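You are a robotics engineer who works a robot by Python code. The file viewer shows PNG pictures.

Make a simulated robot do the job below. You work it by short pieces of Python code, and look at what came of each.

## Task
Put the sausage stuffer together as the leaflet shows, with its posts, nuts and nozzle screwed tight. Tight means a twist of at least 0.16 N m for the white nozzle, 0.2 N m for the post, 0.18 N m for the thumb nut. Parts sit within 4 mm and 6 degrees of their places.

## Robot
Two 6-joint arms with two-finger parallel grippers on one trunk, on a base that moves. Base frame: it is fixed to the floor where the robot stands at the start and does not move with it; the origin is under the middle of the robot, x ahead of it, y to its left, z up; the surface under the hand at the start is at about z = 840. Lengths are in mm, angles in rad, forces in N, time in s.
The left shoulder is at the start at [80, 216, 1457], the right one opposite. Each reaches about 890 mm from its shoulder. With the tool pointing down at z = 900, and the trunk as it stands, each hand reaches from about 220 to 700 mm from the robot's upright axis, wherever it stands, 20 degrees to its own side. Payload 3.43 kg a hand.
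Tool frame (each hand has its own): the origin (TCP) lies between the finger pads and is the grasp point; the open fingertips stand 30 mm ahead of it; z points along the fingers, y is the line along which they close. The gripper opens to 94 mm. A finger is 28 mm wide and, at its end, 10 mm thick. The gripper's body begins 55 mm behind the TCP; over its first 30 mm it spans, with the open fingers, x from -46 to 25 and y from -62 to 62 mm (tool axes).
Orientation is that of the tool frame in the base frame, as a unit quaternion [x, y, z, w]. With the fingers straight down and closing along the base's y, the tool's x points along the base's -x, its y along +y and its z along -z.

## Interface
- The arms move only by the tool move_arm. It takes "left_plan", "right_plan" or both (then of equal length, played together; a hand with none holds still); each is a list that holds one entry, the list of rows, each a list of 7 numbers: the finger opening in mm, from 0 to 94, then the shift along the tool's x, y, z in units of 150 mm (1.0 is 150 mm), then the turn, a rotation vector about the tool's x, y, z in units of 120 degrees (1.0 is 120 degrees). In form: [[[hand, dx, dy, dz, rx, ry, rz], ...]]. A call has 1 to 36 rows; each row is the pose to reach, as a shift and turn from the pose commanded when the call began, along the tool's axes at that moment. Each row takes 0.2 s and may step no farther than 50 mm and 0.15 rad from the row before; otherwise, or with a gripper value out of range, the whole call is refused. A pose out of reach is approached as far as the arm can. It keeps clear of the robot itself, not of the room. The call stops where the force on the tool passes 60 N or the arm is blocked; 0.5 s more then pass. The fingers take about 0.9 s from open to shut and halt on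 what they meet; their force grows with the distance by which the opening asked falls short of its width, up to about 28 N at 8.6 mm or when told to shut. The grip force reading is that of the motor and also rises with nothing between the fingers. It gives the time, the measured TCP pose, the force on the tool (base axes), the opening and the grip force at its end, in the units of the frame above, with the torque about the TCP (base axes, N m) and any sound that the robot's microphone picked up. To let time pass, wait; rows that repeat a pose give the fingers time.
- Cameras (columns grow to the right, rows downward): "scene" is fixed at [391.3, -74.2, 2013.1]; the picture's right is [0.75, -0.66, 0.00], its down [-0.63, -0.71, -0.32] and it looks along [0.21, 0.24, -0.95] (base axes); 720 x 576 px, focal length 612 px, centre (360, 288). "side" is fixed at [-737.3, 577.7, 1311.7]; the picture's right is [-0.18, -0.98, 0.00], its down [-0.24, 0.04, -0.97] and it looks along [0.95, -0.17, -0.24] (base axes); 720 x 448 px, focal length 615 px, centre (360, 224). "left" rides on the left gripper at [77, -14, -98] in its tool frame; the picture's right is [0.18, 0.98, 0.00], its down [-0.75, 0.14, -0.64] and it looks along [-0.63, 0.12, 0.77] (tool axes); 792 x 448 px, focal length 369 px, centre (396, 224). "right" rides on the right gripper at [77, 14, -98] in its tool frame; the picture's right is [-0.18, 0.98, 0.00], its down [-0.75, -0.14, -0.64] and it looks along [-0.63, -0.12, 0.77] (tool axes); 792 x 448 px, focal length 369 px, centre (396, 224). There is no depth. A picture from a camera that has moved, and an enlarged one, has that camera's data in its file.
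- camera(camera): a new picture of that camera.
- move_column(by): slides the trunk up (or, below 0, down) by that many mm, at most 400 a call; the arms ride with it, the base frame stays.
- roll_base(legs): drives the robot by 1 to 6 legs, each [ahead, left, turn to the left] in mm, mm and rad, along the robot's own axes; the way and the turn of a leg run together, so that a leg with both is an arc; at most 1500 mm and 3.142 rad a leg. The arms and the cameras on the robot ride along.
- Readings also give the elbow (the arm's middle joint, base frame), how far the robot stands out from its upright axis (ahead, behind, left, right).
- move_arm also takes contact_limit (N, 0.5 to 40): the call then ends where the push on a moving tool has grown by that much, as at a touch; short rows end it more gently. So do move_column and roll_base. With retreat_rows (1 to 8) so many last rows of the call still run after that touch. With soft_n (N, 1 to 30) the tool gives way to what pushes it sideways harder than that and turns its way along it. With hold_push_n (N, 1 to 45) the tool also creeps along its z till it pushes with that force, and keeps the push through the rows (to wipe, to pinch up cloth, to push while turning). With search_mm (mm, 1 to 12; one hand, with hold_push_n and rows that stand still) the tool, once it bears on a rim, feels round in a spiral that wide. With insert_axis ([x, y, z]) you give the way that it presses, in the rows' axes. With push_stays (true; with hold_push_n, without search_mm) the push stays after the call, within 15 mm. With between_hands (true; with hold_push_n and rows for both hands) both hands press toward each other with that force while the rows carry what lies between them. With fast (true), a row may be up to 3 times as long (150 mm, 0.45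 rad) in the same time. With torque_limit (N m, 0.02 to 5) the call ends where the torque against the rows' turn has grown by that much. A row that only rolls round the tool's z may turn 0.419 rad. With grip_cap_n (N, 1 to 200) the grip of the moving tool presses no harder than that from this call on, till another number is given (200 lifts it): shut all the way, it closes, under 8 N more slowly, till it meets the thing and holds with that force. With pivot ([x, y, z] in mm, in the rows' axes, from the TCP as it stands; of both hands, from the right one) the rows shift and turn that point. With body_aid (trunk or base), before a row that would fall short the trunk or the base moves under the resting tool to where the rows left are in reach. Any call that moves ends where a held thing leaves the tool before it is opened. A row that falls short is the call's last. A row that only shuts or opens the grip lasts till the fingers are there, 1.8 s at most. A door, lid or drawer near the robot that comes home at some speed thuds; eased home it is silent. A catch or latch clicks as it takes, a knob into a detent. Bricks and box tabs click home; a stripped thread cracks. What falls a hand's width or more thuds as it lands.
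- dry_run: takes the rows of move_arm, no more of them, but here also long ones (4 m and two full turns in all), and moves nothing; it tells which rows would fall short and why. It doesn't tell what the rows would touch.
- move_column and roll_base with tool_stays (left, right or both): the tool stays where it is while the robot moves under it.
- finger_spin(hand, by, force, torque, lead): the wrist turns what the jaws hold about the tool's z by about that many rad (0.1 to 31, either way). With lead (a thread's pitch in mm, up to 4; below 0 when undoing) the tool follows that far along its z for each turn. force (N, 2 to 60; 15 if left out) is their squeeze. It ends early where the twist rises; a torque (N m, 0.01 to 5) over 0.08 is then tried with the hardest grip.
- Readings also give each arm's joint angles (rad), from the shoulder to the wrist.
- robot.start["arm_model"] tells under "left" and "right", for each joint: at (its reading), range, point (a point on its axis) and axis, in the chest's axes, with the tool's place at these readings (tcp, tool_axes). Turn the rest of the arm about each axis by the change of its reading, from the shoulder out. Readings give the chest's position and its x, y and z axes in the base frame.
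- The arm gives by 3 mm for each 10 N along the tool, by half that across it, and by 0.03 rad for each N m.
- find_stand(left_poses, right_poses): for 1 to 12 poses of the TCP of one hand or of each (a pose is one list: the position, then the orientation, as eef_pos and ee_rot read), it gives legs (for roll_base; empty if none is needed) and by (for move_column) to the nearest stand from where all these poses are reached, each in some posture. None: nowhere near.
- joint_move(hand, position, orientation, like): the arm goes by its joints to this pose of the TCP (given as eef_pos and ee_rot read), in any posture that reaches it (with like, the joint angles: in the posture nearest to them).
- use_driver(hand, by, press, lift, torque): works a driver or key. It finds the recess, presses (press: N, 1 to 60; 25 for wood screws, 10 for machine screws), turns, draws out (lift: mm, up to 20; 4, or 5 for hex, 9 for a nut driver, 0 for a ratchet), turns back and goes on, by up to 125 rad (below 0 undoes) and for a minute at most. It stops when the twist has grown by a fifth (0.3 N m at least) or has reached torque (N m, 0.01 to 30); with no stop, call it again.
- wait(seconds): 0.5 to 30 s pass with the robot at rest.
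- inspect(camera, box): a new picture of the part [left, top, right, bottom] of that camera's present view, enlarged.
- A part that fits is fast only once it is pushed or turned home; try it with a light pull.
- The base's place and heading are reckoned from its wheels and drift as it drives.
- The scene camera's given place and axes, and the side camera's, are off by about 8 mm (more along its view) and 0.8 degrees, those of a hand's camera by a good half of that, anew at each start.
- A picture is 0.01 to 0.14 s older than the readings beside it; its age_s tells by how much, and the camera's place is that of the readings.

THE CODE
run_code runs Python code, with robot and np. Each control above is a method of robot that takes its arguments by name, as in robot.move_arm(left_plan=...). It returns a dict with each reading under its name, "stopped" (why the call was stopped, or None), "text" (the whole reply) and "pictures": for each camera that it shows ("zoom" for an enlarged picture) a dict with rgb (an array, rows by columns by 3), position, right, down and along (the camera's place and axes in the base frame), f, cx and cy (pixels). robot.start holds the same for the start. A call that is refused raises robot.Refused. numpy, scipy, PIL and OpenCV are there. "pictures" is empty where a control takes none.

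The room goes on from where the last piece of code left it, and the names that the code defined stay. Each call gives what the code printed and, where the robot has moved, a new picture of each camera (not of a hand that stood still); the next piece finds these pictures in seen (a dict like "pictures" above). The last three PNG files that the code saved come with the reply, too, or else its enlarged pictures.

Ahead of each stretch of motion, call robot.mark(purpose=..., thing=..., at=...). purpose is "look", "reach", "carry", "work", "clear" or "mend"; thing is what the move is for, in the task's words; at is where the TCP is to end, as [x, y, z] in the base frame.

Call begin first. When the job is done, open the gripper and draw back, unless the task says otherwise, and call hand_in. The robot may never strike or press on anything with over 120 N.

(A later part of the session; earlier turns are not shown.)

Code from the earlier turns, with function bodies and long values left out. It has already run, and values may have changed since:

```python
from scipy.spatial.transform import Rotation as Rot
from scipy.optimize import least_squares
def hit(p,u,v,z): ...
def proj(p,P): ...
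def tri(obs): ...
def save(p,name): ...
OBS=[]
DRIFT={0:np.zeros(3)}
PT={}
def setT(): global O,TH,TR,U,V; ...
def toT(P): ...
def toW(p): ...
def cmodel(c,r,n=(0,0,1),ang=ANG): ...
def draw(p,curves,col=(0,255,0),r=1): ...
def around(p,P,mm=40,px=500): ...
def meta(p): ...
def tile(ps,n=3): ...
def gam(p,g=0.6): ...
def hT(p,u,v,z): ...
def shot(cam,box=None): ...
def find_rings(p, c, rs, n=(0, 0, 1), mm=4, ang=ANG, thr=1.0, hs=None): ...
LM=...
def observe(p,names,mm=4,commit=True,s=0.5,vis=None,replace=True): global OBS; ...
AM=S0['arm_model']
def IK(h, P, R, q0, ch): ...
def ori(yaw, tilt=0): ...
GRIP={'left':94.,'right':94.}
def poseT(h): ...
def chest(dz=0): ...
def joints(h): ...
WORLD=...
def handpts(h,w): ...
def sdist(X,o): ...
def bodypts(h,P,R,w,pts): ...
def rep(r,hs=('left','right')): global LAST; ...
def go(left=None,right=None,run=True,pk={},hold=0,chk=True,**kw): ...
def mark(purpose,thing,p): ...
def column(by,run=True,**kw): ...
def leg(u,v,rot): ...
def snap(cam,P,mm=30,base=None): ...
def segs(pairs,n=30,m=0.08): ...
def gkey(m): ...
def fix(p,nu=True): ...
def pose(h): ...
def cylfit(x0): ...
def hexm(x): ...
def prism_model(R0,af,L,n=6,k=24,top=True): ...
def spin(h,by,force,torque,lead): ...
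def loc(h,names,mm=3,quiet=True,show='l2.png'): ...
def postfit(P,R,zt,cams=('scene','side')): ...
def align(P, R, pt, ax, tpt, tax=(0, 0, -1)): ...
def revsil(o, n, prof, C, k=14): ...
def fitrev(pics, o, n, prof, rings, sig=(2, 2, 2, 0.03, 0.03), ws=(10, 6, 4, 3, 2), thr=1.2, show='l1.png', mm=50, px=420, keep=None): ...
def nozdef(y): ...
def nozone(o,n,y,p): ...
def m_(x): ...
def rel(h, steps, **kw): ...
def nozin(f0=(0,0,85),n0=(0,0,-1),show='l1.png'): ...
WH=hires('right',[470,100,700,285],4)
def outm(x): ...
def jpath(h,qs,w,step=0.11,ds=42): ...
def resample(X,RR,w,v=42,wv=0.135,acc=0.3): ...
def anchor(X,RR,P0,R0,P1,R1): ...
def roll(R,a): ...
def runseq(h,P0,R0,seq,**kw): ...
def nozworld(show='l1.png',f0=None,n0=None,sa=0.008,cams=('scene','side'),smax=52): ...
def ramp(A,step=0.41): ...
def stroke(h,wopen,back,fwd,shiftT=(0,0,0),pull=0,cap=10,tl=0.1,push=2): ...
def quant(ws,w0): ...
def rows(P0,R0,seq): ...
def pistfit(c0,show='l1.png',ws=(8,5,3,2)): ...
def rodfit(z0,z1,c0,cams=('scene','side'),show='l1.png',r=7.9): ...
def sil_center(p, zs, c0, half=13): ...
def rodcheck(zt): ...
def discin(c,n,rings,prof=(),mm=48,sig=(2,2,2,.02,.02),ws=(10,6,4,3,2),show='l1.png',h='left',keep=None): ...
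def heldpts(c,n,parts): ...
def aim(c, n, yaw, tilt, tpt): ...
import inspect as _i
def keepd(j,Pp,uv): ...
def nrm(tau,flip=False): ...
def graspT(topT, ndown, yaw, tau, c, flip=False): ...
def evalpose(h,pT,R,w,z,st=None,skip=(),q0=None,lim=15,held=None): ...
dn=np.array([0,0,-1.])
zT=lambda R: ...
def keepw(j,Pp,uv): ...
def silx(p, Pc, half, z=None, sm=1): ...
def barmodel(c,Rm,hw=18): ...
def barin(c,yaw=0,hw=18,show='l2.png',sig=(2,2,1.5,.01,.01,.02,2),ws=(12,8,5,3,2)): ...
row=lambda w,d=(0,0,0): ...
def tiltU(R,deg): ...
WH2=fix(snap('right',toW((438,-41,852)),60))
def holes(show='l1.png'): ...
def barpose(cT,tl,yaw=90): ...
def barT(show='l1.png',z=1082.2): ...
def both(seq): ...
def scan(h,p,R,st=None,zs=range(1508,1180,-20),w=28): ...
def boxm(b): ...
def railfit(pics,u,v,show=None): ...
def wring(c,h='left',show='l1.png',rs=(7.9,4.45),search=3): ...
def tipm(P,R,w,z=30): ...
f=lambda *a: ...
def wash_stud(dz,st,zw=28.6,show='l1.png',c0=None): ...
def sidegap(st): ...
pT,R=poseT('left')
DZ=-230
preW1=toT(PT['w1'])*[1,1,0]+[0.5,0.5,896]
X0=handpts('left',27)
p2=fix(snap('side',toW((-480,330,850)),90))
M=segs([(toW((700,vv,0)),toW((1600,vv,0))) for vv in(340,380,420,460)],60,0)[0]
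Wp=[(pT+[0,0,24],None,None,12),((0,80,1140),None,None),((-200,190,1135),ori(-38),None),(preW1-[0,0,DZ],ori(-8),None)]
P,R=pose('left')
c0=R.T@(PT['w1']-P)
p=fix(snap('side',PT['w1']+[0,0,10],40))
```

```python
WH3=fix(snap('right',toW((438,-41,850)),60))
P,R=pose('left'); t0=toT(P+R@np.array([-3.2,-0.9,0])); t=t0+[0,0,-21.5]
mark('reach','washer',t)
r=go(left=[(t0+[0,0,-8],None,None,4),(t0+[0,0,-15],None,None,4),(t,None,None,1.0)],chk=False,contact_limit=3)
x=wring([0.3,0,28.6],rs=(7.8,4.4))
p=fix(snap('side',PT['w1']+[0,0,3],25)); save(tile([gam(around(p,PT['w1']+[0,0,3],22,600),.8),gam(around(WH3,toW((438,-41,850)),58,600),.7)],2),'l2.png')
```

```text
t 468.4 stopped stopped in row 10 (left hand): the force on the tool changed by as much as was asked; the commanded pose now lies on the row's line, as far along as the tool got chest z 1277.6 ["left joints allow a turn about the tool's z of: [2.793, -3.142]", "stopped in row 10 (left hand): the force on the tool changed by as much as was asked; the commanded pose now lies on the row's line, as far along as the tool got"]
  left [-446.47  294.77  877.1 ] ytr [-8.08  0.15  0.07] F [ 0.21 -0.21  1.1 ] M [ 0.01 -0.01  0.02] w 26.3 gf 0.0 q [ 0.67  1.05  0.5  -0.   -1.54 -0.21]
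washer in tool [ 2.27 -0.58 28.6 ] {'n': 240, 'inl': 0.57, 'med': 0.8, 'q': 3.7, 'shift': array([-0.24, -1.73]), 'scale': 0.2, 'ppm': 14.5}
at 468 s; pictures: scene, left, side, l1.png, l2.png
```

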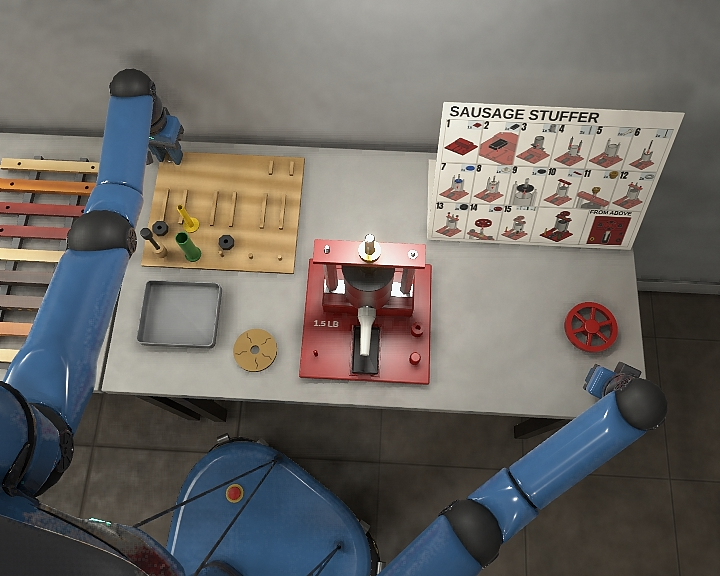

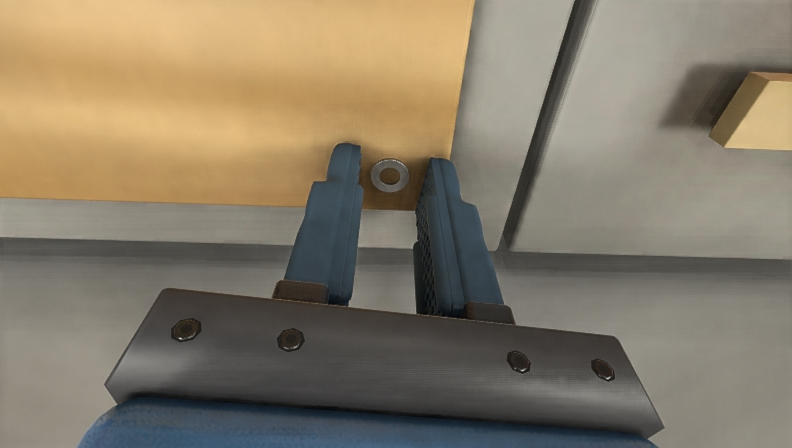

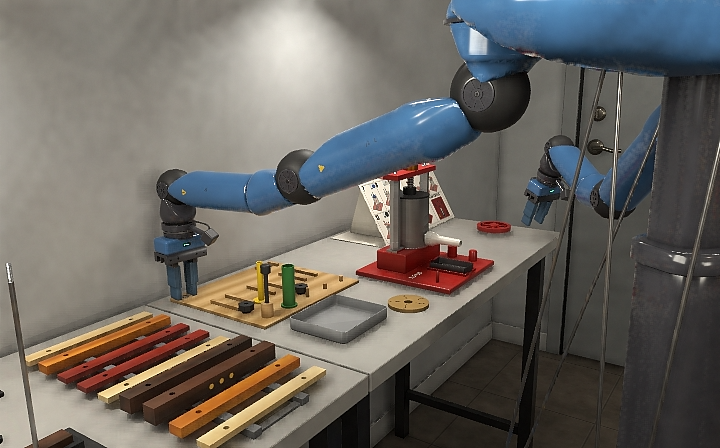

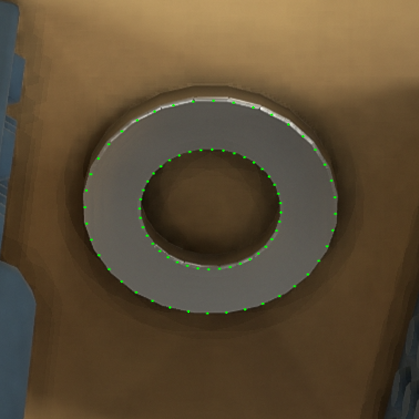

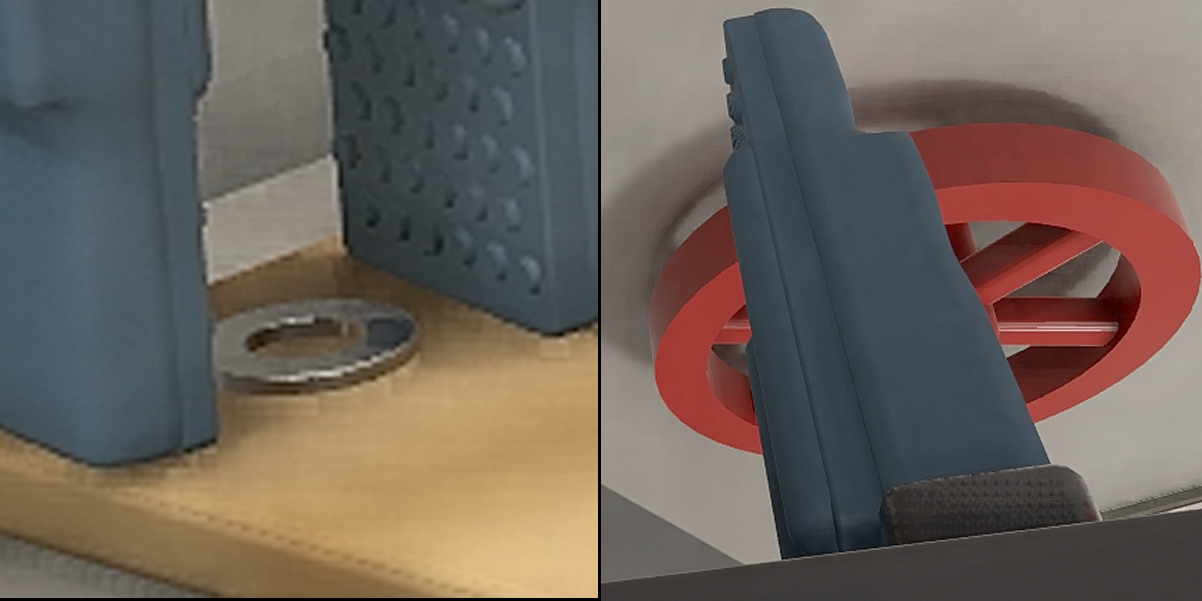

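```python
r=rel('left',[(26,0,-0.3,0.5,0,0,0),(8,0,-0.3,0.5,0,0,0)],grip_cap_n=9)
x=wring([2.2,0,28.6],rs=(7.8,4.4))
if r['left_grip_width']>12.5:
    mark('carry','washer',(-70,0,1132))
    r=column(230)
    x=wring([2.2,0,28.6],rs=(7.8,4.4))
print(WORLD['xrod'],WORLD['xylo']); print(leg(-204,-619,20)); print(DRIFT)
```

```text
t 470.0 stopped None chest z 1277.6 ["left joints allow a turn about the tool's z of: [2.793, -3.142]"]
  left [-445.41  294.82  878.5 ] ytr [-7.97  0.15  0.07] F [0.64 0.21 2.4 ] M [-0.04 -0.01  0.04] w 14.4 gf 8.4 q [ 0.67  1.05  0.5   0.   -1.54 -0.21]
washer in tool [ 1.87 -0.05 28.6 ] {'n': 232, 'inl': 0.47, 'med': 1.12, 'q': 3.1, 'shift': array([-0.11,  0.27]), 'scale': -0.7, 'ppm': 14.6}
left 6 rows; ikerr 0.0 margins [1.2  1.12 0.24 2.86 0.47 2.79] qend [ 0.67  1.05  0.49  0.   -1.54 -0.21] near {'wall': (13.9, 5)}
right 6 rows; ikerr 0.0 margins [1.57 1.43 0.92 2.71 0.43 2.57] qend [ 0.29  0.73  1.17  0.16 -1.58 -0.43] near {}
t 473.6 stopped None chest z 1508.3 []
  left [-445.26  295.25 1105.9 ] ytr [-7.97  0.    0.  ] F [-0.56  0.15  0.1 ] M [ 0.03 -0.01  0.02] w 14.3 gf 7.3 q [ 0.67  1.04  0.5   0.   -1.54 -0.21]
  right [ 438.64 -163.66 1140.5 ] ytr [-24.71  20.5   -0.06] F [ 0.42 -0.15 -0.6 ] M [-0.04  0.    0.01] w 39.7 gf 0.1 q [ 0.29  0.73  1.18  0.16 -1.59 -0.43]
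washer in tool [ 1.69 -0.04 28.6 ] {'n': 234, 'inl': 0.72, 'med': 0.55, 'q': 3.6, 'shift': array([-0.13,  0.42]), 'scale': -1.3, 'ppm': 14.6}
('c', -940, -30, 50, 838.3, 1110) ('b', -900, -560, -200, 330, 838.3, 880)
[-44.648974289116744, -90.94386209198174, 0.24582150793471724]
{0: array([0., 0., 0.]), 1: array([ 1.11, -2.58, -0.  ])}
at 474 s; pictures: scene, right, left, side, l1.png
```

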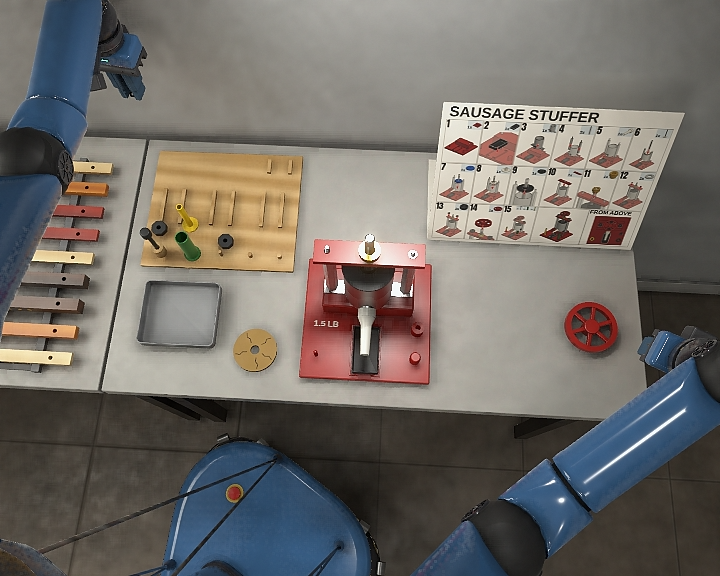

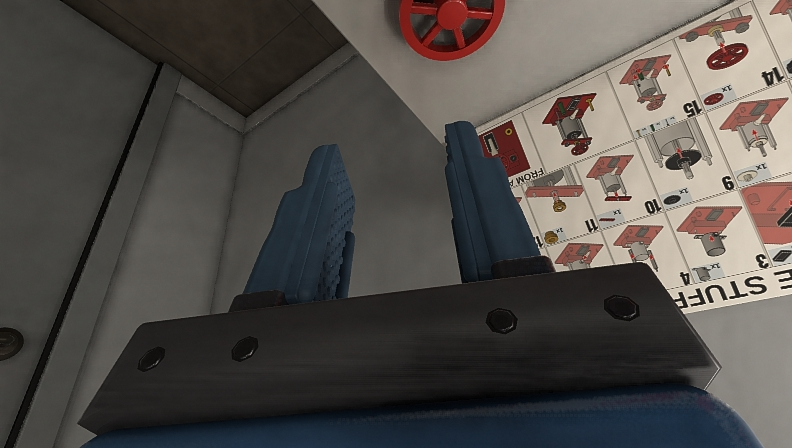

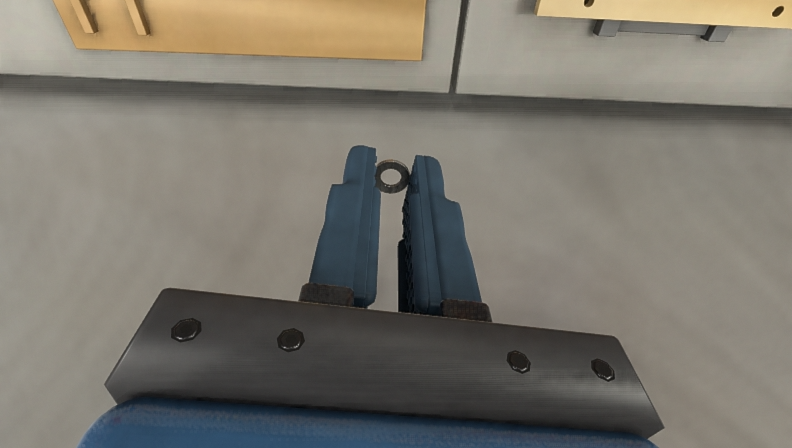

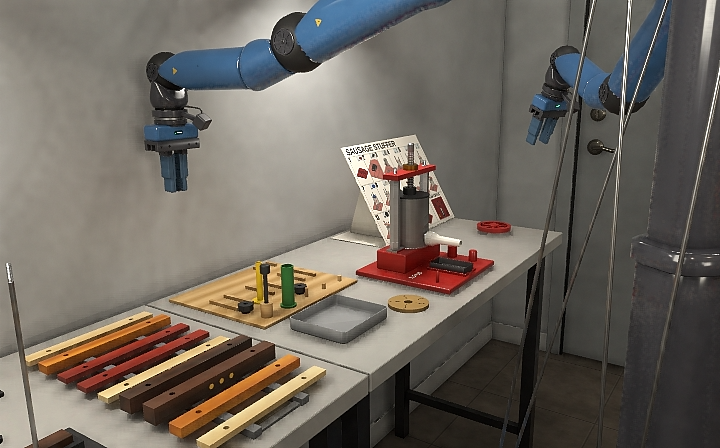

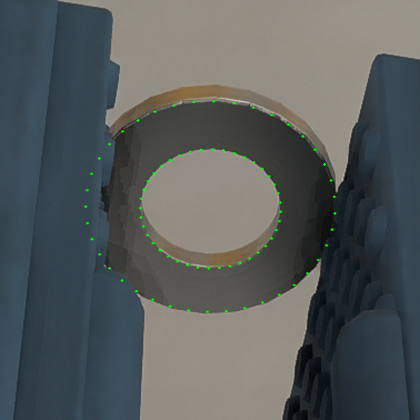

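```python
T=[]; newp={}
for n_ in('nut1','nut2','yel','grn'):
    p=fix(snap('scene',PT[n_],30)); uv,i,Pp=find_rings(p,PT[n_],LM[n_],(0,0,1),8); x=hit(p,*uv,PT[n_][2]); newp[n_]=x
    print(n_,'old',toT(PT[n_]),'new',toT(x),i); T.append(draw(around(p,PT[n_],24,300),[Pp[::4]],r=.7))
save(tile(T,4),'l1.png')
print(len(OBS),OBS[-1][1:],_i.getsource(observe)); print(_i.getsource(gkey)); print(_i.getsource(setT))
```

```text
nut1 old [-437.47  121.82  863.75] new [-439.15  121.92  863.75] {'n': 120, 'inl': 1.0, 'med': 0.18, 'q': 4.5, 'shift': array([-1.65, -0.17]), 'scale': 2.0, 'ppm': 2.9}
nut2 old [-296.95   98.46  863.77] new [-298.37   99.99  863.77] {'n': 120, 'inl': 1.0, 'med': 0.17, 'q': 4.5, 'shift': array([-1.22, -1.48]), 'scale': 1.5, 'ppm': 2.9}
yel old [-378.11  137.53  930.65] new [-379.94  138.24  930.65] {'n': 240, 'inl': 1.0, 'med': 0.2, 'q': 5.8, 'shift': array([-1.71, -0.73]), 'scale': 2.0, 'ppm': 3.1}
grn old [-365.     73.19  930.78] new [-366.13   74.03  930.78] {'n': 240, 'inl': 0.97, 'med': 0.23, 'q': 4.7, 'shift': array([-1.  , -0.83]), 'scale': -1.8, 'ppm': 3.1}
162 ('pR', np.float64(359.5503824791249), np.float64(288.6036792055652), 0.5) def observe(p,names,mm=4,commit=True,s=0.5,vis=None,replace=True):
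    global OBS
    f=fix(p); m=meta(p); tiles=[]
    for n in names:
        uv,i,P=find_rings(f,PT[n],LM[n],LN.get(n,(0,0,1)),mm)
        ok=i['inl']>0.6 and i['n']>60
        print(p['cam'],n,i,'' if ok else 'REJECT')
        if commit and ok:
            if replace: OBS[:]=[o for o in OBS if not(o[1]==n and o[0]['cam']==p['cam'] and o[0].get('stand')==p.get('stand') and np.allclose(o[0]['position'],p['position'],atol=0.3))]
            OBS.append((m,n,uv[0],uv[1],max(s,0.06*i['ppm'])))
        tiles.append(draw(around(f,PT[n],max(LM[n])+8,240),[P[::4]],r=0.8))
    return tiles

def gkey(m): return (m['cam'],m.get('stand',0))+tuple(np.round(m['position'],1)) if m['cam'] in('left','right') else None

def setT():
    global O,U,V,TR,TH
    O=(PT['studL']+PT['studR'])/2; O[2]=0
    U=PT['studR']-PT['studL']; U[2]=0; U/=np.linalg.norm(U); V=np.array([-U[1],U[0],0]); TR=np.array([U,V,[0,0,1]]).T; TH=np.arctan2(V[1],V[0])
at 474 s; pictures: l1.png
```

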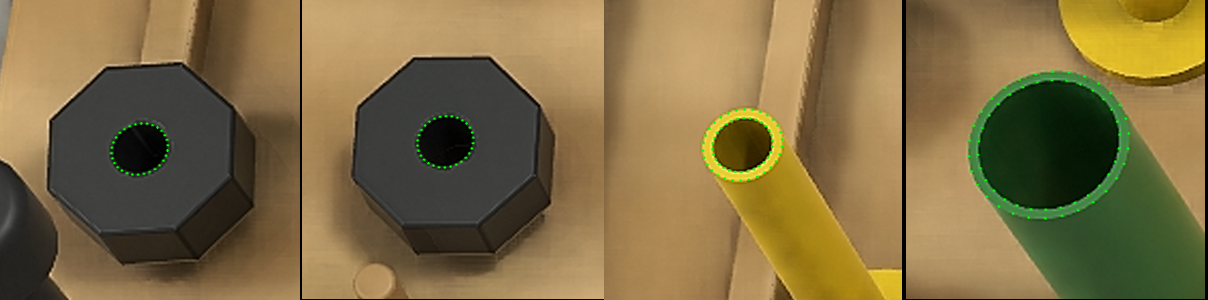

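```python
PT.update(newp)
for k,n_ in(('nut1','nut1'),('nut2','nut2')): t=toT(PT[n_]); WORLD[k]=('c',t[0],t[1],17,845,864)
t=toT(PT['yel']); WORLD['yel']=('c',t[0],t[1],6.5,845,931); t=toT(PT['grn']); WORLD['grn']=('c',t[0],t[1],13,845,932); WORLD['tamp']=('c',-429.7,73.3,12,845,951)
cwh=toW((438,-41,860)); pS=fix(snap('scene',cwh,60)); pD=fix(snap('side',cwh,60))
print(type(WH), WH.keys() if isinstance(WH,dict) else len(WH))
WH1=WH if isinstance(WH,dict) else WH[0]
save(tile([gam(around(p,cwh-[0,0,6],58,600),.75) for p in(fix(WH1) if not WH1.get('fixed') else WH1,WH2,pS,pD)],2),'l1.png')
```

```text
<class 'dict'> dict_keys(['rgb', 'position', 'right', 'down', 'along', 'f', 'cx', 'cy', 'cam', 'stand'])
at 474 s; pictures: l1.png
```

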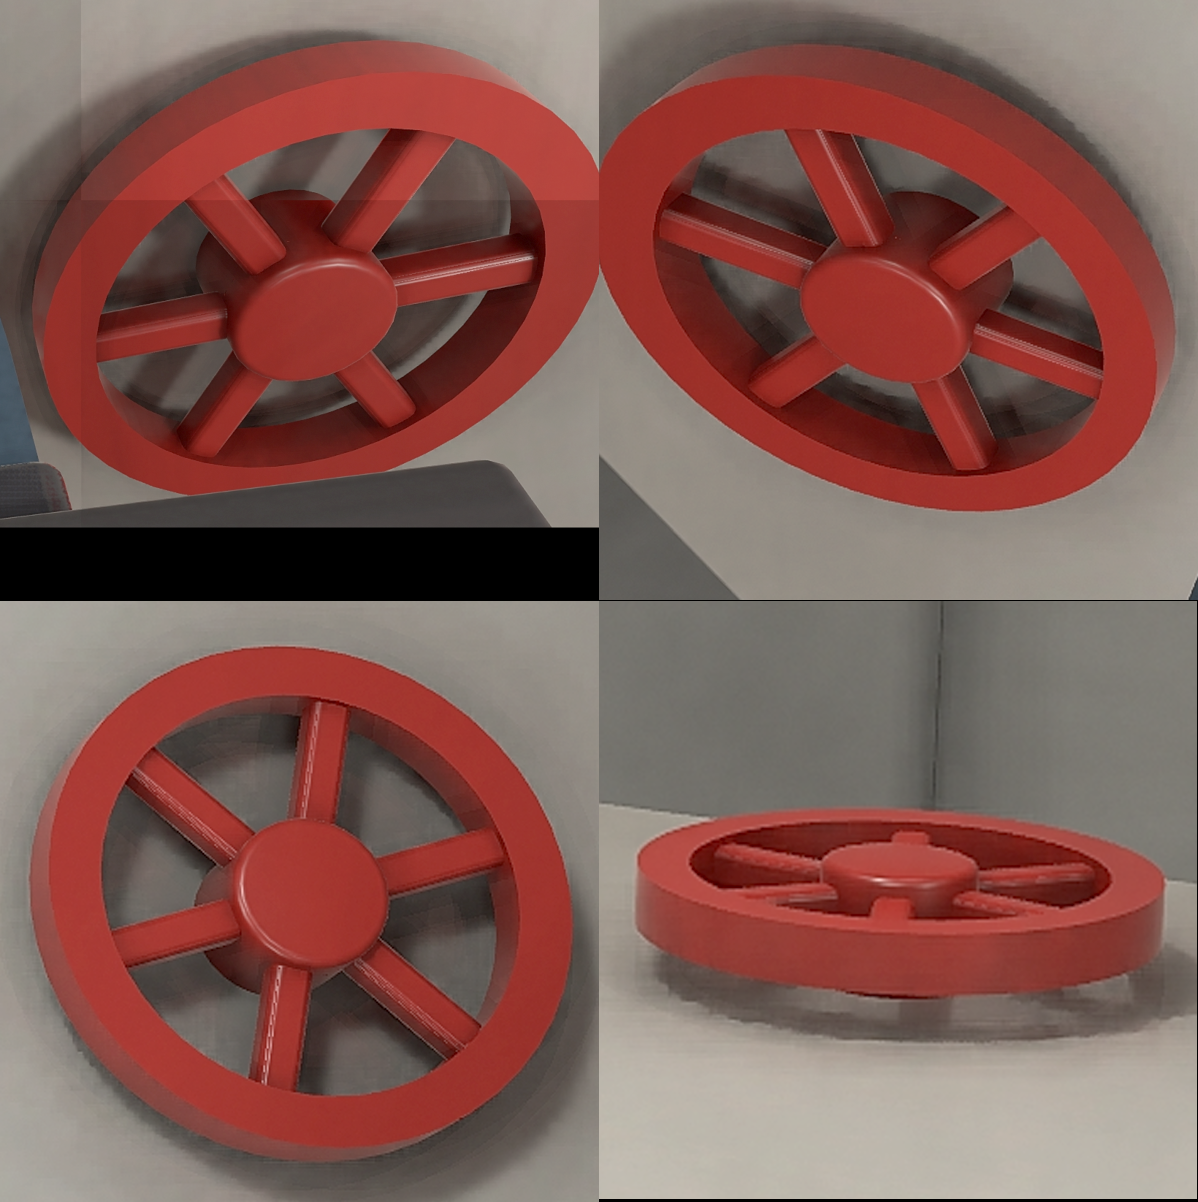

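```python
WH1f=fix(WH1)
def wheelmod(c,ang,Rm=np.eye(3),zs=-2.5,zh=2,rh=15,sw=3.5,side=None):
    M=[cmodel(c,50,Rm[:,2]),cmodel(c,40,Rm[:,2])]
    S=[]
    for k in range(6):
        a=ang+k*np.pi/3; d=Rm@np.array([np.cos(a),np.sin(a),0]); e=Rm@np.array([-np.sin(a),np.cos(a),0])
        for s_ in(-1,1): S.append((c+d*19+e*s_*sw+Rm[:,2]*zs,c+d*36+e*s_*sw+Rm[:,2]*zs))
    M.append(segs(S,8,0.02)); M.append(cmodel(c+Rm[:,2]*zh,rh,Rm[:,2]))
    return np.vstack([m[0] for m in M]),np.vstack([m[1] for m in M])
o_,n_,i=fitrev([pS,pD],cwh,[0,0,-1],[],[(0,50,0),(0,40,0),(12,50,1)],sig=(2,2,2,.005,.005),show=None); print('wheel',toT(o_),n_,i); cwh=o_.copy()
# hub top and spokes by hand-picked rays
def px(p,cc,mm,size,x,y): q=around(p,cc,mm,size); return q,x,y
cc=toW((438,-41,854))
qs=[around(p,cc,58,600) for p in(WH1f,WH2,pS,pD)]
X,e=tri([(qs[0],314,319),(qs[1],887-599,319),(qs[2],315,889-600),(qs[3],899-599,861-600)]); print('hub top',toT(X),e)
ang=[]
for x,y in((326,712-600),(490,846-600),(462,1040-600),(277,1080-600),(128,945-600),(148,768-600)):
    t=toT(hit(qs[2],x,y,857.5))-toT(cwh); ang.append(np.degrees(np.arctan2(t[1],t[0])))
print(np.round(ang,1),np.round(np.mod(ang,60),1))
a0=np.radians(np.mean(np.mod(ang,60))); aw=a0+np.arctan2(U[1],U[0])
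save(tile([draw(gam(q,.75),[wheelmod(cwh,aw,zs=-2.5,sw=2.2,zh=2,rh=13)[0]],r=.7) for q in qs],2),'l1.png')
S2=(-184,-644,20)
print('studL',scan('left',(-70,0,1141),ori(-45),S2)); print('studR',scan('left',(70,0,1141),ori(-45),S2)); print('studR low',scan('left',(70,0,1120),ori(-45),S2))
for n_ in('nut1','nut2'): print(n_,scan('left',np.r_[toT(PT[n_])[:2],883],ori(0),S2))
```

```text
wheel [437.92 -41.08 860.2 ] [-0. -0. -1.] {'n': 300, 'inl': 0.98, 'med': 0.2}
hub top [437.67 -41.02 861.16] [np.float64(0.552589757661996), np.float64(0.8422255213648353), np.float64(0.8417015246855777), np.float64(0.6139716357001769)]
[  80.2   18.3  -44.  -102.1 -161.5  139.9] [20.2 18.3 16.  17.9 18.5 19.9]
studL [(1508, 0.05, 1.24)]
studR [(1508, 0.29, 0.54), (1488, 0.32, 0.61), (1468, 0.26, 0.67), (1448, 0.21, 0.71), (1428, 0.16, 0.74), (1408, 0.12, 0.77), (1388, 0.08, 0.78), (1368, 0.05, 0.79), (1348, 0.01, 0.8)]
studR low [(1508, 0.17, 0.42), (1488, 0.28, 0.53), (1468, 0.33, 0.61), (1448, 0.27, 0.67), (1428, 0.21, 0.71), (1408, 0.17, 0.74), (1388, 0.12, 0.77), (1368, 0.08, 0.78), (1348, 0.05, 0.79), (1328, 0.02, 0.8)]
nut1 [(1368, 0.09, 0.34), (1348, 0.3, 0.55), (1328, 0.41, 0.66), (1308, 0.38, 0.75), (1288, 0.31, 0.81), (1268, 0.25, 0.87), (1248, 0.2, 0.92), (1228, 0.15, 0.96), (1208, 0.1, 0.99), (1188, 0.05, 1.02)]
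nut2 [(1408, 0.21, 0.46), (1388, 0.38, 0.63), (1368, 0.48, 0.74), (1348, 0.41, 0.83), (1328, 0.34, 0.9), (1308, 0.28, 0.96), (1288, 0.22, 1.01), (1268, 0.16, 1.06), (1248, 0.11, 1.09), (1228, 0.06, 1.13), (1208, 0.02, 1.16)]
at 474 s; pictures: l1.png
```

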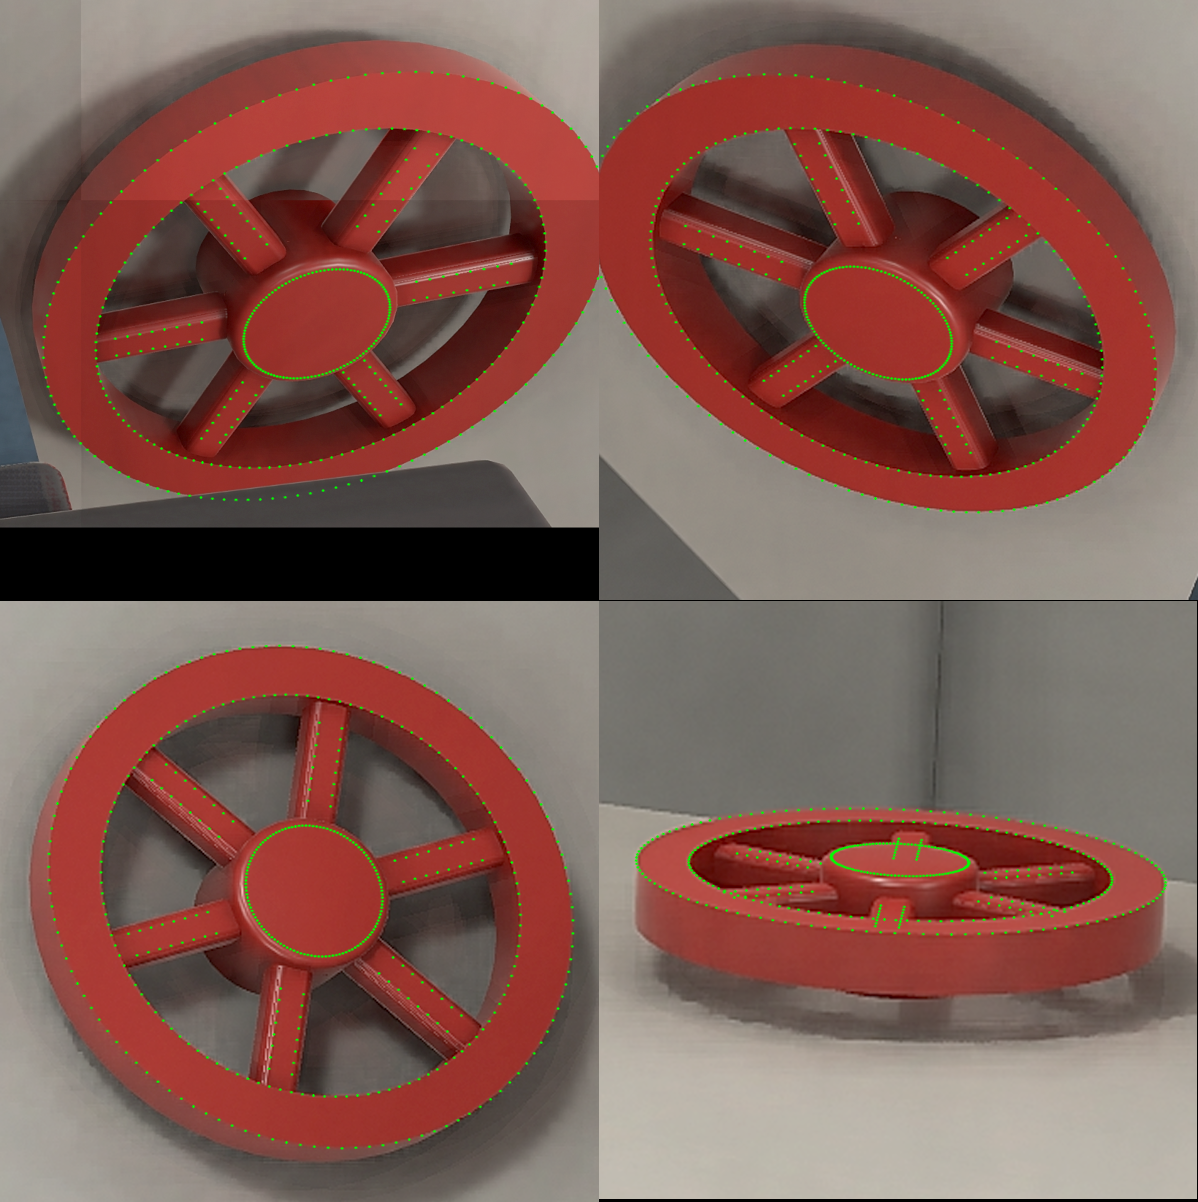

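```python
PT['wheel']=cwh.copy(); WANG=18.5
def best(h,topT,yaw,tau,c,w,skip=(),zs=(1508,1470,1430,1390,1350),held=None,lim=25):
    pT,R=graspT(topT,dn,yaw,tau,c); out=[]
    for z in zs:
        e=evalpose(h,pT,R,w,z,st=S2,skip=skip,lim=lim,held=held)
        if e[0]<1 and e[1]>0.03: out.append((z,float(e[1]))); near=e[3]
    print(h,topT,yaw,tau,out,near if out else None)
cH=np.array([14,0,30])-nrm(45)*8.5
for yaw in(-11.5,-71.5): best('right',(437.9,-41.1,862.2),yaw,45,cH,36,('wheel',))
for yaw in(0,10): best('right',(-1,-1,1178),yaw,45,cH,30)
cT=np.array([0,0,8.])
for tau_ in(0,25):
    for yaw in(-30,10,50): best('left',(-429.7,73.3,951),yaw,tau_,cT,34,('tamp',))
    for yaw in(-45,0,45): best('left',(98,-68,992),yaw,tau_,cT,24); best('left',(98,-68,959),yaw,tau_,cT,24)
    best('left',(-366,74,931),0,tau_,cT,40,('grn',)); best('left',(-380,138,931),0,tau_,cT,30,('yel',))
    best('left',(95,-125,939),-45,tau_,cT,30); best('left',(-95,-125,939),-35,tau_,cT,30)
# sweep of both hands during the drive
L=leg(*S2); print(L); P0,a0_=chest()
for h in AM:
    P,R=pose(h); q,e,pts=IK(h,P,R,joints(h),chest()); X,rr=bodypts(h,P,R,GRIP[h],pts); Xw=toW(X) if False else np.array([toW(x) for x in X]); near={}
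    for f_ in np.linspace(0,1,11):
        th=L[2]*f_; M=np.eye(2)*f_ if abs(th)<1e-6 else np.array([[np.sin(th),-(1-np.cos(th))],[1-np.cos(th),np.sin(th)]])/L[2]
        d=Rot.from_rotvec([0,0,a0_]).apply(np.r_[M@L[:2],0]); Y=toT((Xw-P0)@Rot.from_rotvec([0,0,th]).as_matrix().T+P0+d)
        for n_,o in WORLD.items():
            dd=(sdist(Y,o)-rr).min()
            if dd<near.get(n_,70): near[n_]=round(float(dd))
    print(h,near,Y[0])
```

```text
right (437.9, -41.1, 862.2) -11.5 45 [(1390, 0.21), (1350, 0.51)] {'table': 15.4}
right (437.9, -41.1, 862.2) -71.5 45 [(1350, 0.06)] {'table': 15.4}
right (-1, -1, 1178) 0 45 [(1508, 0.65), (1470, 0.55), (1430, 0.45), (1390, 0.36), (1350, 0.27)] {}
right (-1, -1, 1178) 10 45 [(1508, 0.64), (1470, 0.55), (1430, 0.45), (1390, 0.36), (1350, 0.27)] {}
left (-429.7, 73.3, 951) -30 0 [(1508, 0.39), (1470, 0.47), (1430, 0.33), (1390, 0.21), (1350, 0.11)] {'grn': 20.3}
left (-429.7, 73.3, 951) 10 0 [(1508, 0.39), (1470, 0.47), (1430, 0.33), (1390, 0.21), (1350, 0.11)] {'grn': 22.7}
left (-429.7, 73.3, 951) 50 0 [(1508, 0.39), (1470, 0.47), (1430, 0.33), (1390, 0.21), (1350, 0.11)] {'grn': 24.1}
left (98, -68, 992) -45 0 [(1470, 0.19), (1430, 0.41), (1390, 0.28), (1350, 0.17)] {'postR': 5.8, 'psR': 13.4, 'bar': -4.0}
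left (98, -68, 959) -45 0 [(1430, 0.25), (1390, 0.39), (1350, 0.26)] {'cyl': 21.0, 'postR': 5.8, 'psR': 13.4, 'lid': 19.5, 'bar': 1.0}
left (98, -68, 992) 0 0 [(1470, 0.19), (1430, 0.41), (1390, 0.28), (1350, 0.17)] {'postR': 10.5, 'psR': 18.1, 'bar': 2.0}
left (98, -68, 959) 0 0 [(1430, 0.25), (1390, 0.39), (1350, 0.26)] {'cyl': 19.1, 'postR': 10.5, 'psR': 18.1, 'lid': 17.5, 'bar': 3.6}
left (98, -68, 992) 45 0 [(1470, 0.19), (1430, 0.41), (1390, 0.28), (1350, 0.17)] {'postR': 10.3, 'psR': 17.9, 'bar': -4.3}
left (98, -68, 959) 45 0 [(1430, 0.25), (1390, 0.39), (1350, 0.26)] {'postR': 10.3, 'psR': 17.9, 'lid': 24.6, 'bar': 3.0}
left (-366, 74, 931) 0 0 [(1508, 0.27), (1470, 0.54), (1430, 0.39), (1390, 0.26), (1350, 0.15)] {'tamp': 16.7}
left (-380, 138, 931) 0 0 [(1390, 0.19), (1350, 0.39)] {}
left (95, -125, 939) -45 0 [(1470, 0.42), (1430, 0.42), (1390, 0.29), (1350, 0.17)] {}
left (-95, -125, 939) -35 0 [(1508, 0.38), (1470, 0.26), (1430, 0.14)] {}
left (-429.7, 73.3, 951) -30 25 [(1508, 0.8), (1470, 0.68), (1430, 0.56), (1390, 0.45), (1350, 0.34)] {'grn': 17.3}
left (-429.7, 73.3, 951) 10 25 [(1508, 0.88), (1470, 0.76), (1430, 0.64), (1390, 0.52), (1350, 0.41)] {'grn': 22.9}
left (-429.7, 73.3, 951) 50 25 [(1508, 0.77), (1470, 0.65), (1430, 0.53), (1390, 0.42), (1350, 0.32)] {}
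left (98, -68, 992) -45 25 [(1508, 0.8), (1470, 0.73), (1430, 0.61), (1390, 0.5), (1350, 0.4)] {'bar': 17.6}
left (98, -68, 959) -45 25 [(1508, 0.66), (1470, 0.82), (1430, 0.71), (1390, 0.59), (1350, 0.48)] {'cyl': 21.1, 'lid': 19.5}
left (98, -68, 992) 0 25 [(1508, 0.57), (1470, 0.64), (1430, 0.52), (1390, 0.41), (1350, 0.32)] {}
left (98, -68, 959) 0 25 [(1508, 0.37), (1470, 0.59), (1430, 0.62), (1390, 0.5), (1350, 0.4)] {}
left (98, -68, 992) 45 25 [(1430, 0.16), (1390, 0.33), (1350, 0.21)] {}
left (98, -68, 959) 45 25 [(1390, 0.22), (1350, 0.31)] {}
left (-366, 74, 931) 0 25 [(1508, 0.88), (1470, 0.82), (1430, 0.69), (1390, 0.57), (1350, 0.46)] {'tamp': 16.7}
left (-380, 138, 931) 0 25 [(1508, 0.43), (1470, 0.65), (1430, 0.81), (1390, 0.69), (1350, 0.58)] {}
left (95, -125, 939) -45 25 [(1508, 0.82), (1470, 0.82), (1430, 0.69), (1390, 0.57), (1350, 0.46)] {}
left (-95, -125, 939) -35 25 [(1508, 0.8), (1470, 0.68), (1430, 0.56), (1390, 0.44), (1350, 0.31)] {}
[-57.85603317764039, -120.19708080079766, 0.24582150793471724]
left {'wall': 13} [-567.28  133.48 1100.29]
right {} [ 390.    -90.63 1140.61]
at 474 s; pictures: none, as the robot has not moved
```

```python
mark('carry','washer',(-70,0,1132))
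r=robot.roll_base(legs=[L]); 
STAND=2; DRIFT[2]=DRIFT[1].copy(); rep(r)
print(toT(chest()[0]),np.degrees(TH-chest()[1]))
save(np.zeros((8,8,3),np.uint8),'l1.png')
```

```text
t 475.6 stopped None chest z 1508.9 []
  left [-559.61  119.81 1108.5 ] ytr [6.17 0.2  0.16] F [ 0.35 -0.07 -0.1 ] M [0.01 0.08 0.03] w 14.3 gf 8.4 q [ 0.67  1.04  0.51  0.   -1.55 -0.21]
  right [ 409.27 -108.39 1141.  ] ytr [-10.53  20.44   0.03] F [-0.15 -0.71  0.5 ] M [-0.01 -0.02  0.01] w 39.7 gf 0.0 q [ 0.29  0.73  1.18  0.16 -1.59 -0.43]
[-181.37 -645.38 1508.9 ] 19.925092406349584
at 476 s; pictures: scene, right, left, side, l1.png
```

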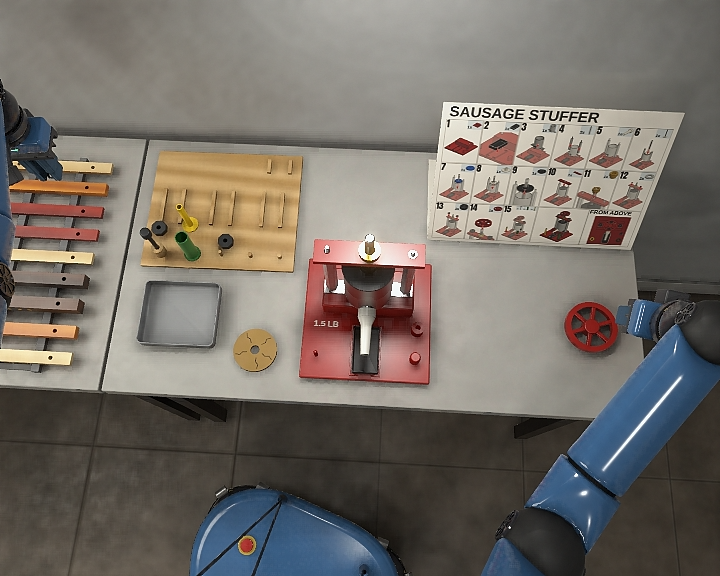

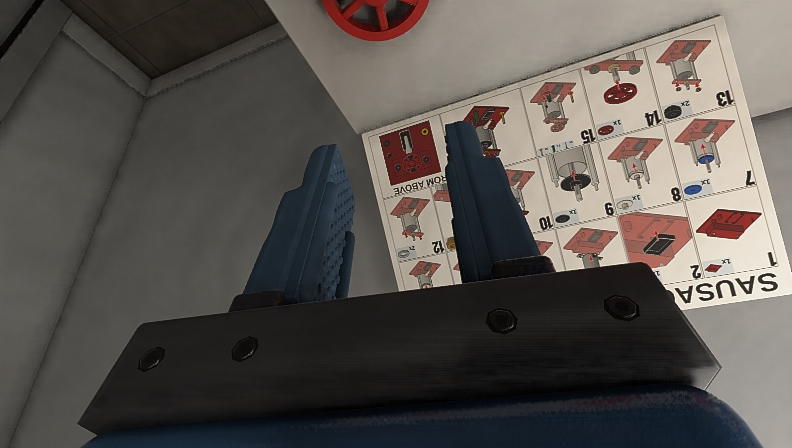

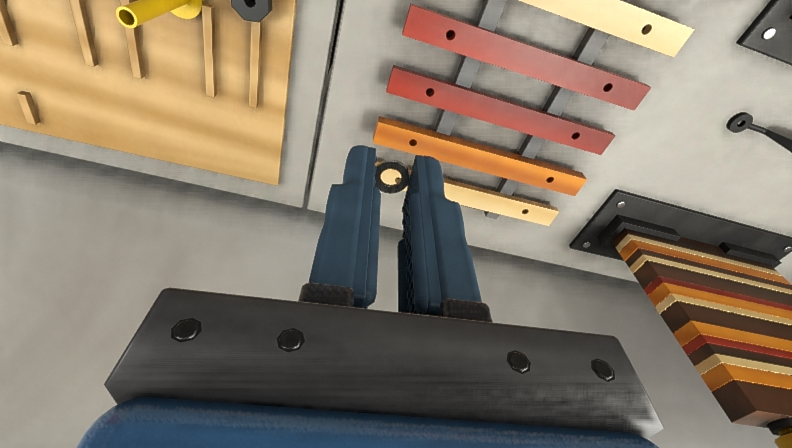

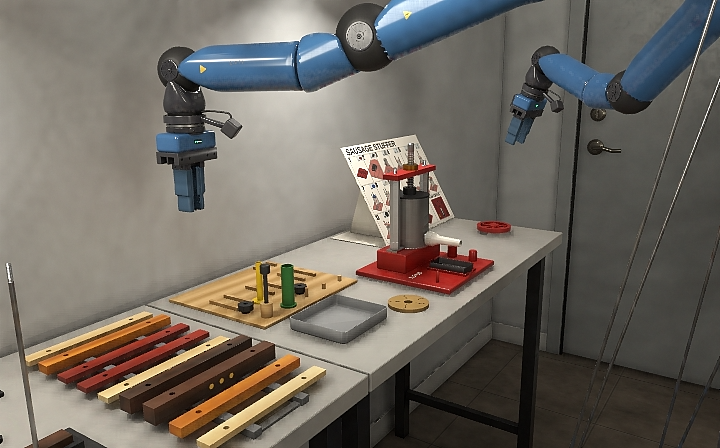

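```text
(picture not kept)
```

```python
DOBS=[]
def dobs(h,items,mm=8):
    b=shot(h); T=[]
    for n_,rs in items:
        p=snap(h,PT[n_],max(rs)+mm+8,b); f=fix(p); uv,i,Pp=find_rings(f,PT[n_],rs,(0,0,1),mm); print(h,n_,i)
        T.append(draw(around(f,PT[n_],max(rs)+10,260),[Pp[::4]],r=.7))
        if i['inl']>.6: DOBS.append((meta(p),n_,uv,i['ppm']))
    return T
def solve_drift():
    d0=DRIFT[1].copy()
    def res(x):
        DRIFT[STAND]=x; return np.concatenate([(proj(fix(m,nu=False),PT[n_])-uv)/k/0.7 for m,n_,uv,k in DOBS]+[(x-d0)/[8,8,.01]])
    s=least_squares(res,DRIFT[STAND].copy(),x_scale=[1,1,1e-3]); DRIFT[STAND]=s.x; print('drift',s.x[:2],np.degrees(s.x[2]),'res',np.round(s.fun[:-3]*.7,1))
T=dobs('left',[('yel',LM['yel']),('nut1',LM['nut1'])])+dobs('right',[('wheel',[40,50])])
solve_drift(); save(tile(T,4),'l1.png')
a=shot('right',[490,30,730,166]); b=shot('right',[365,95,605,231])
save(np.vstack([a['rgb'][::-1,::-1],b['rgb'][::-1,::-1]]),'l2.png')
```

```text
left yel {'n': 240, 'inl': 0.99, 'med': 0.47, 'q': 5.6, 'shift': array([2.86, 1.83]), 'scale': 1.8, 'ppm': 9.1}
left nut1 {'n': 64, 'inl': 1.0, 'med': 0.17, 'q': 2.5, 'shift': array([2.33, 1.94]), 'scale': -1.6, 'ppm': 7.5}
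right wheel {'n': 102, 'inl': 1.0, 'med': 0.09, 'q': 2.2, 'shift': array([2.98, 1.41]), 'scale': -0.5, 'ppm': 3.4}
drift [ 1.51 -5.3 ] -0.3612838655030255 res [-0.   0.1  0.1 -0.1 -0.1  0. ]
at 476 s; pictures: l1.png, l2.png
```

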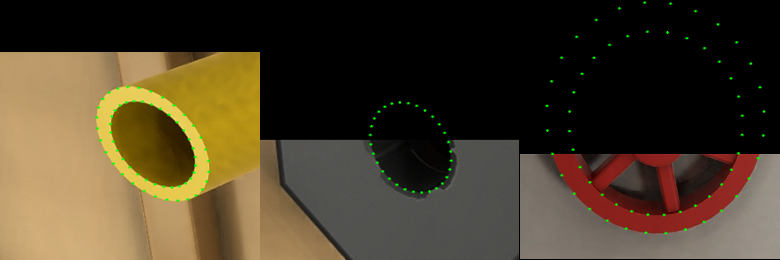

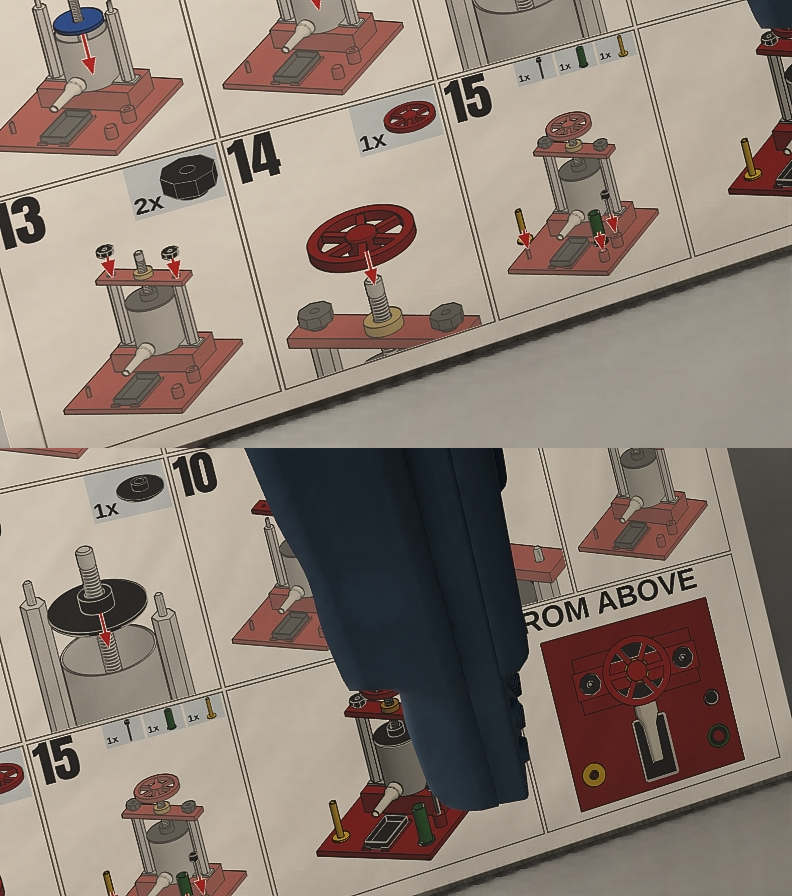

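```python
a=shot('right',[372,120,448,190]); save(gam(a,.6)['rgb'][::-1,::-1],'l3.png')
pT,R=poseT('left'); print(pT); cw1=wring([1.8,0,28.6],rs=(7.8,4.4),show=None)
Rt=ori(-58); tg=np.array([-70,0,1103.])-TR.T@(Rt@cw1)
Wp=[((-300,85,1128),ori(-28),None),(tg+[-30,14,8],Rt,None,30),(tg,None,None,10)]
s=go(left=Wp,run=False,pk=dict(blend=40,v=38))
mark('carry','washer',tg)
r=go(left=Wp,pk=dict(blend=40,v=38),chk=False)
p=sidegap((-70,0,1096)); save(gam(around(p,toW((-70,0,1098)),15,600),.8),'l2.png')
P,R=pose('left'); cw1,xs=wash_stud(P[2]-28.6-1096,(-70,0,1096),c0=cw1); print('shift in tool',xs-cw1[:2],'dz used',P[2]-28.6-1096)
```

```text
[-556.99  118.92 1107.79]
washer in tool [ 1.71 -0.04 28.6 ] {'n': 231, 'inl': 0.65, 'med': 0.7, 'q': 4.4, 'shift': array([-0.06,  0.07]), 'scale': -0.9, 'ppm': 14.5}
left 20 rows; ikerr 0.0 margins [1.21 1.14 0.3  2.86 0.05 2.45] qend [-0.17  0.71  1.22  0.   -1.93 -0.49] near {'psL': (5.6, 19)}
every row is in reach
t 479.9 stopped None chest z 1508.7 ["left joints allow a turn about the tool's z of: [2.443, -3.491]"]
  left [ -70.15    1.47 1133.3 ] ytr [-57.81   0.01  -0.11] F [-0.57 -0.7  -0.7 ] M [-0.01  0.01 -0.03] w 14.3 gf 7.8 q [-0.17  0.71  1.23  0.   -1.94 -0.49]
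washer [ 1.74 -0.06 28.6 ] {'n': 232, 'inl': 0.64, 'med': 0.5, 'q': 3.8, 'shift': array([-0.01, -0.03]), 'scale': -1.0, 'ppm': 14.3}
stud [ 0.44 -2.26] pred [ 0.9  -0.49 36.57] {'n': 23, 'inl': 0.7, 'med': 0.7}
shift in tool [-1.3  -2.21] dz used 7.966540571185078
at 480 s; pictures: scene, left, side, l3.png, l2.png, l1.png
```

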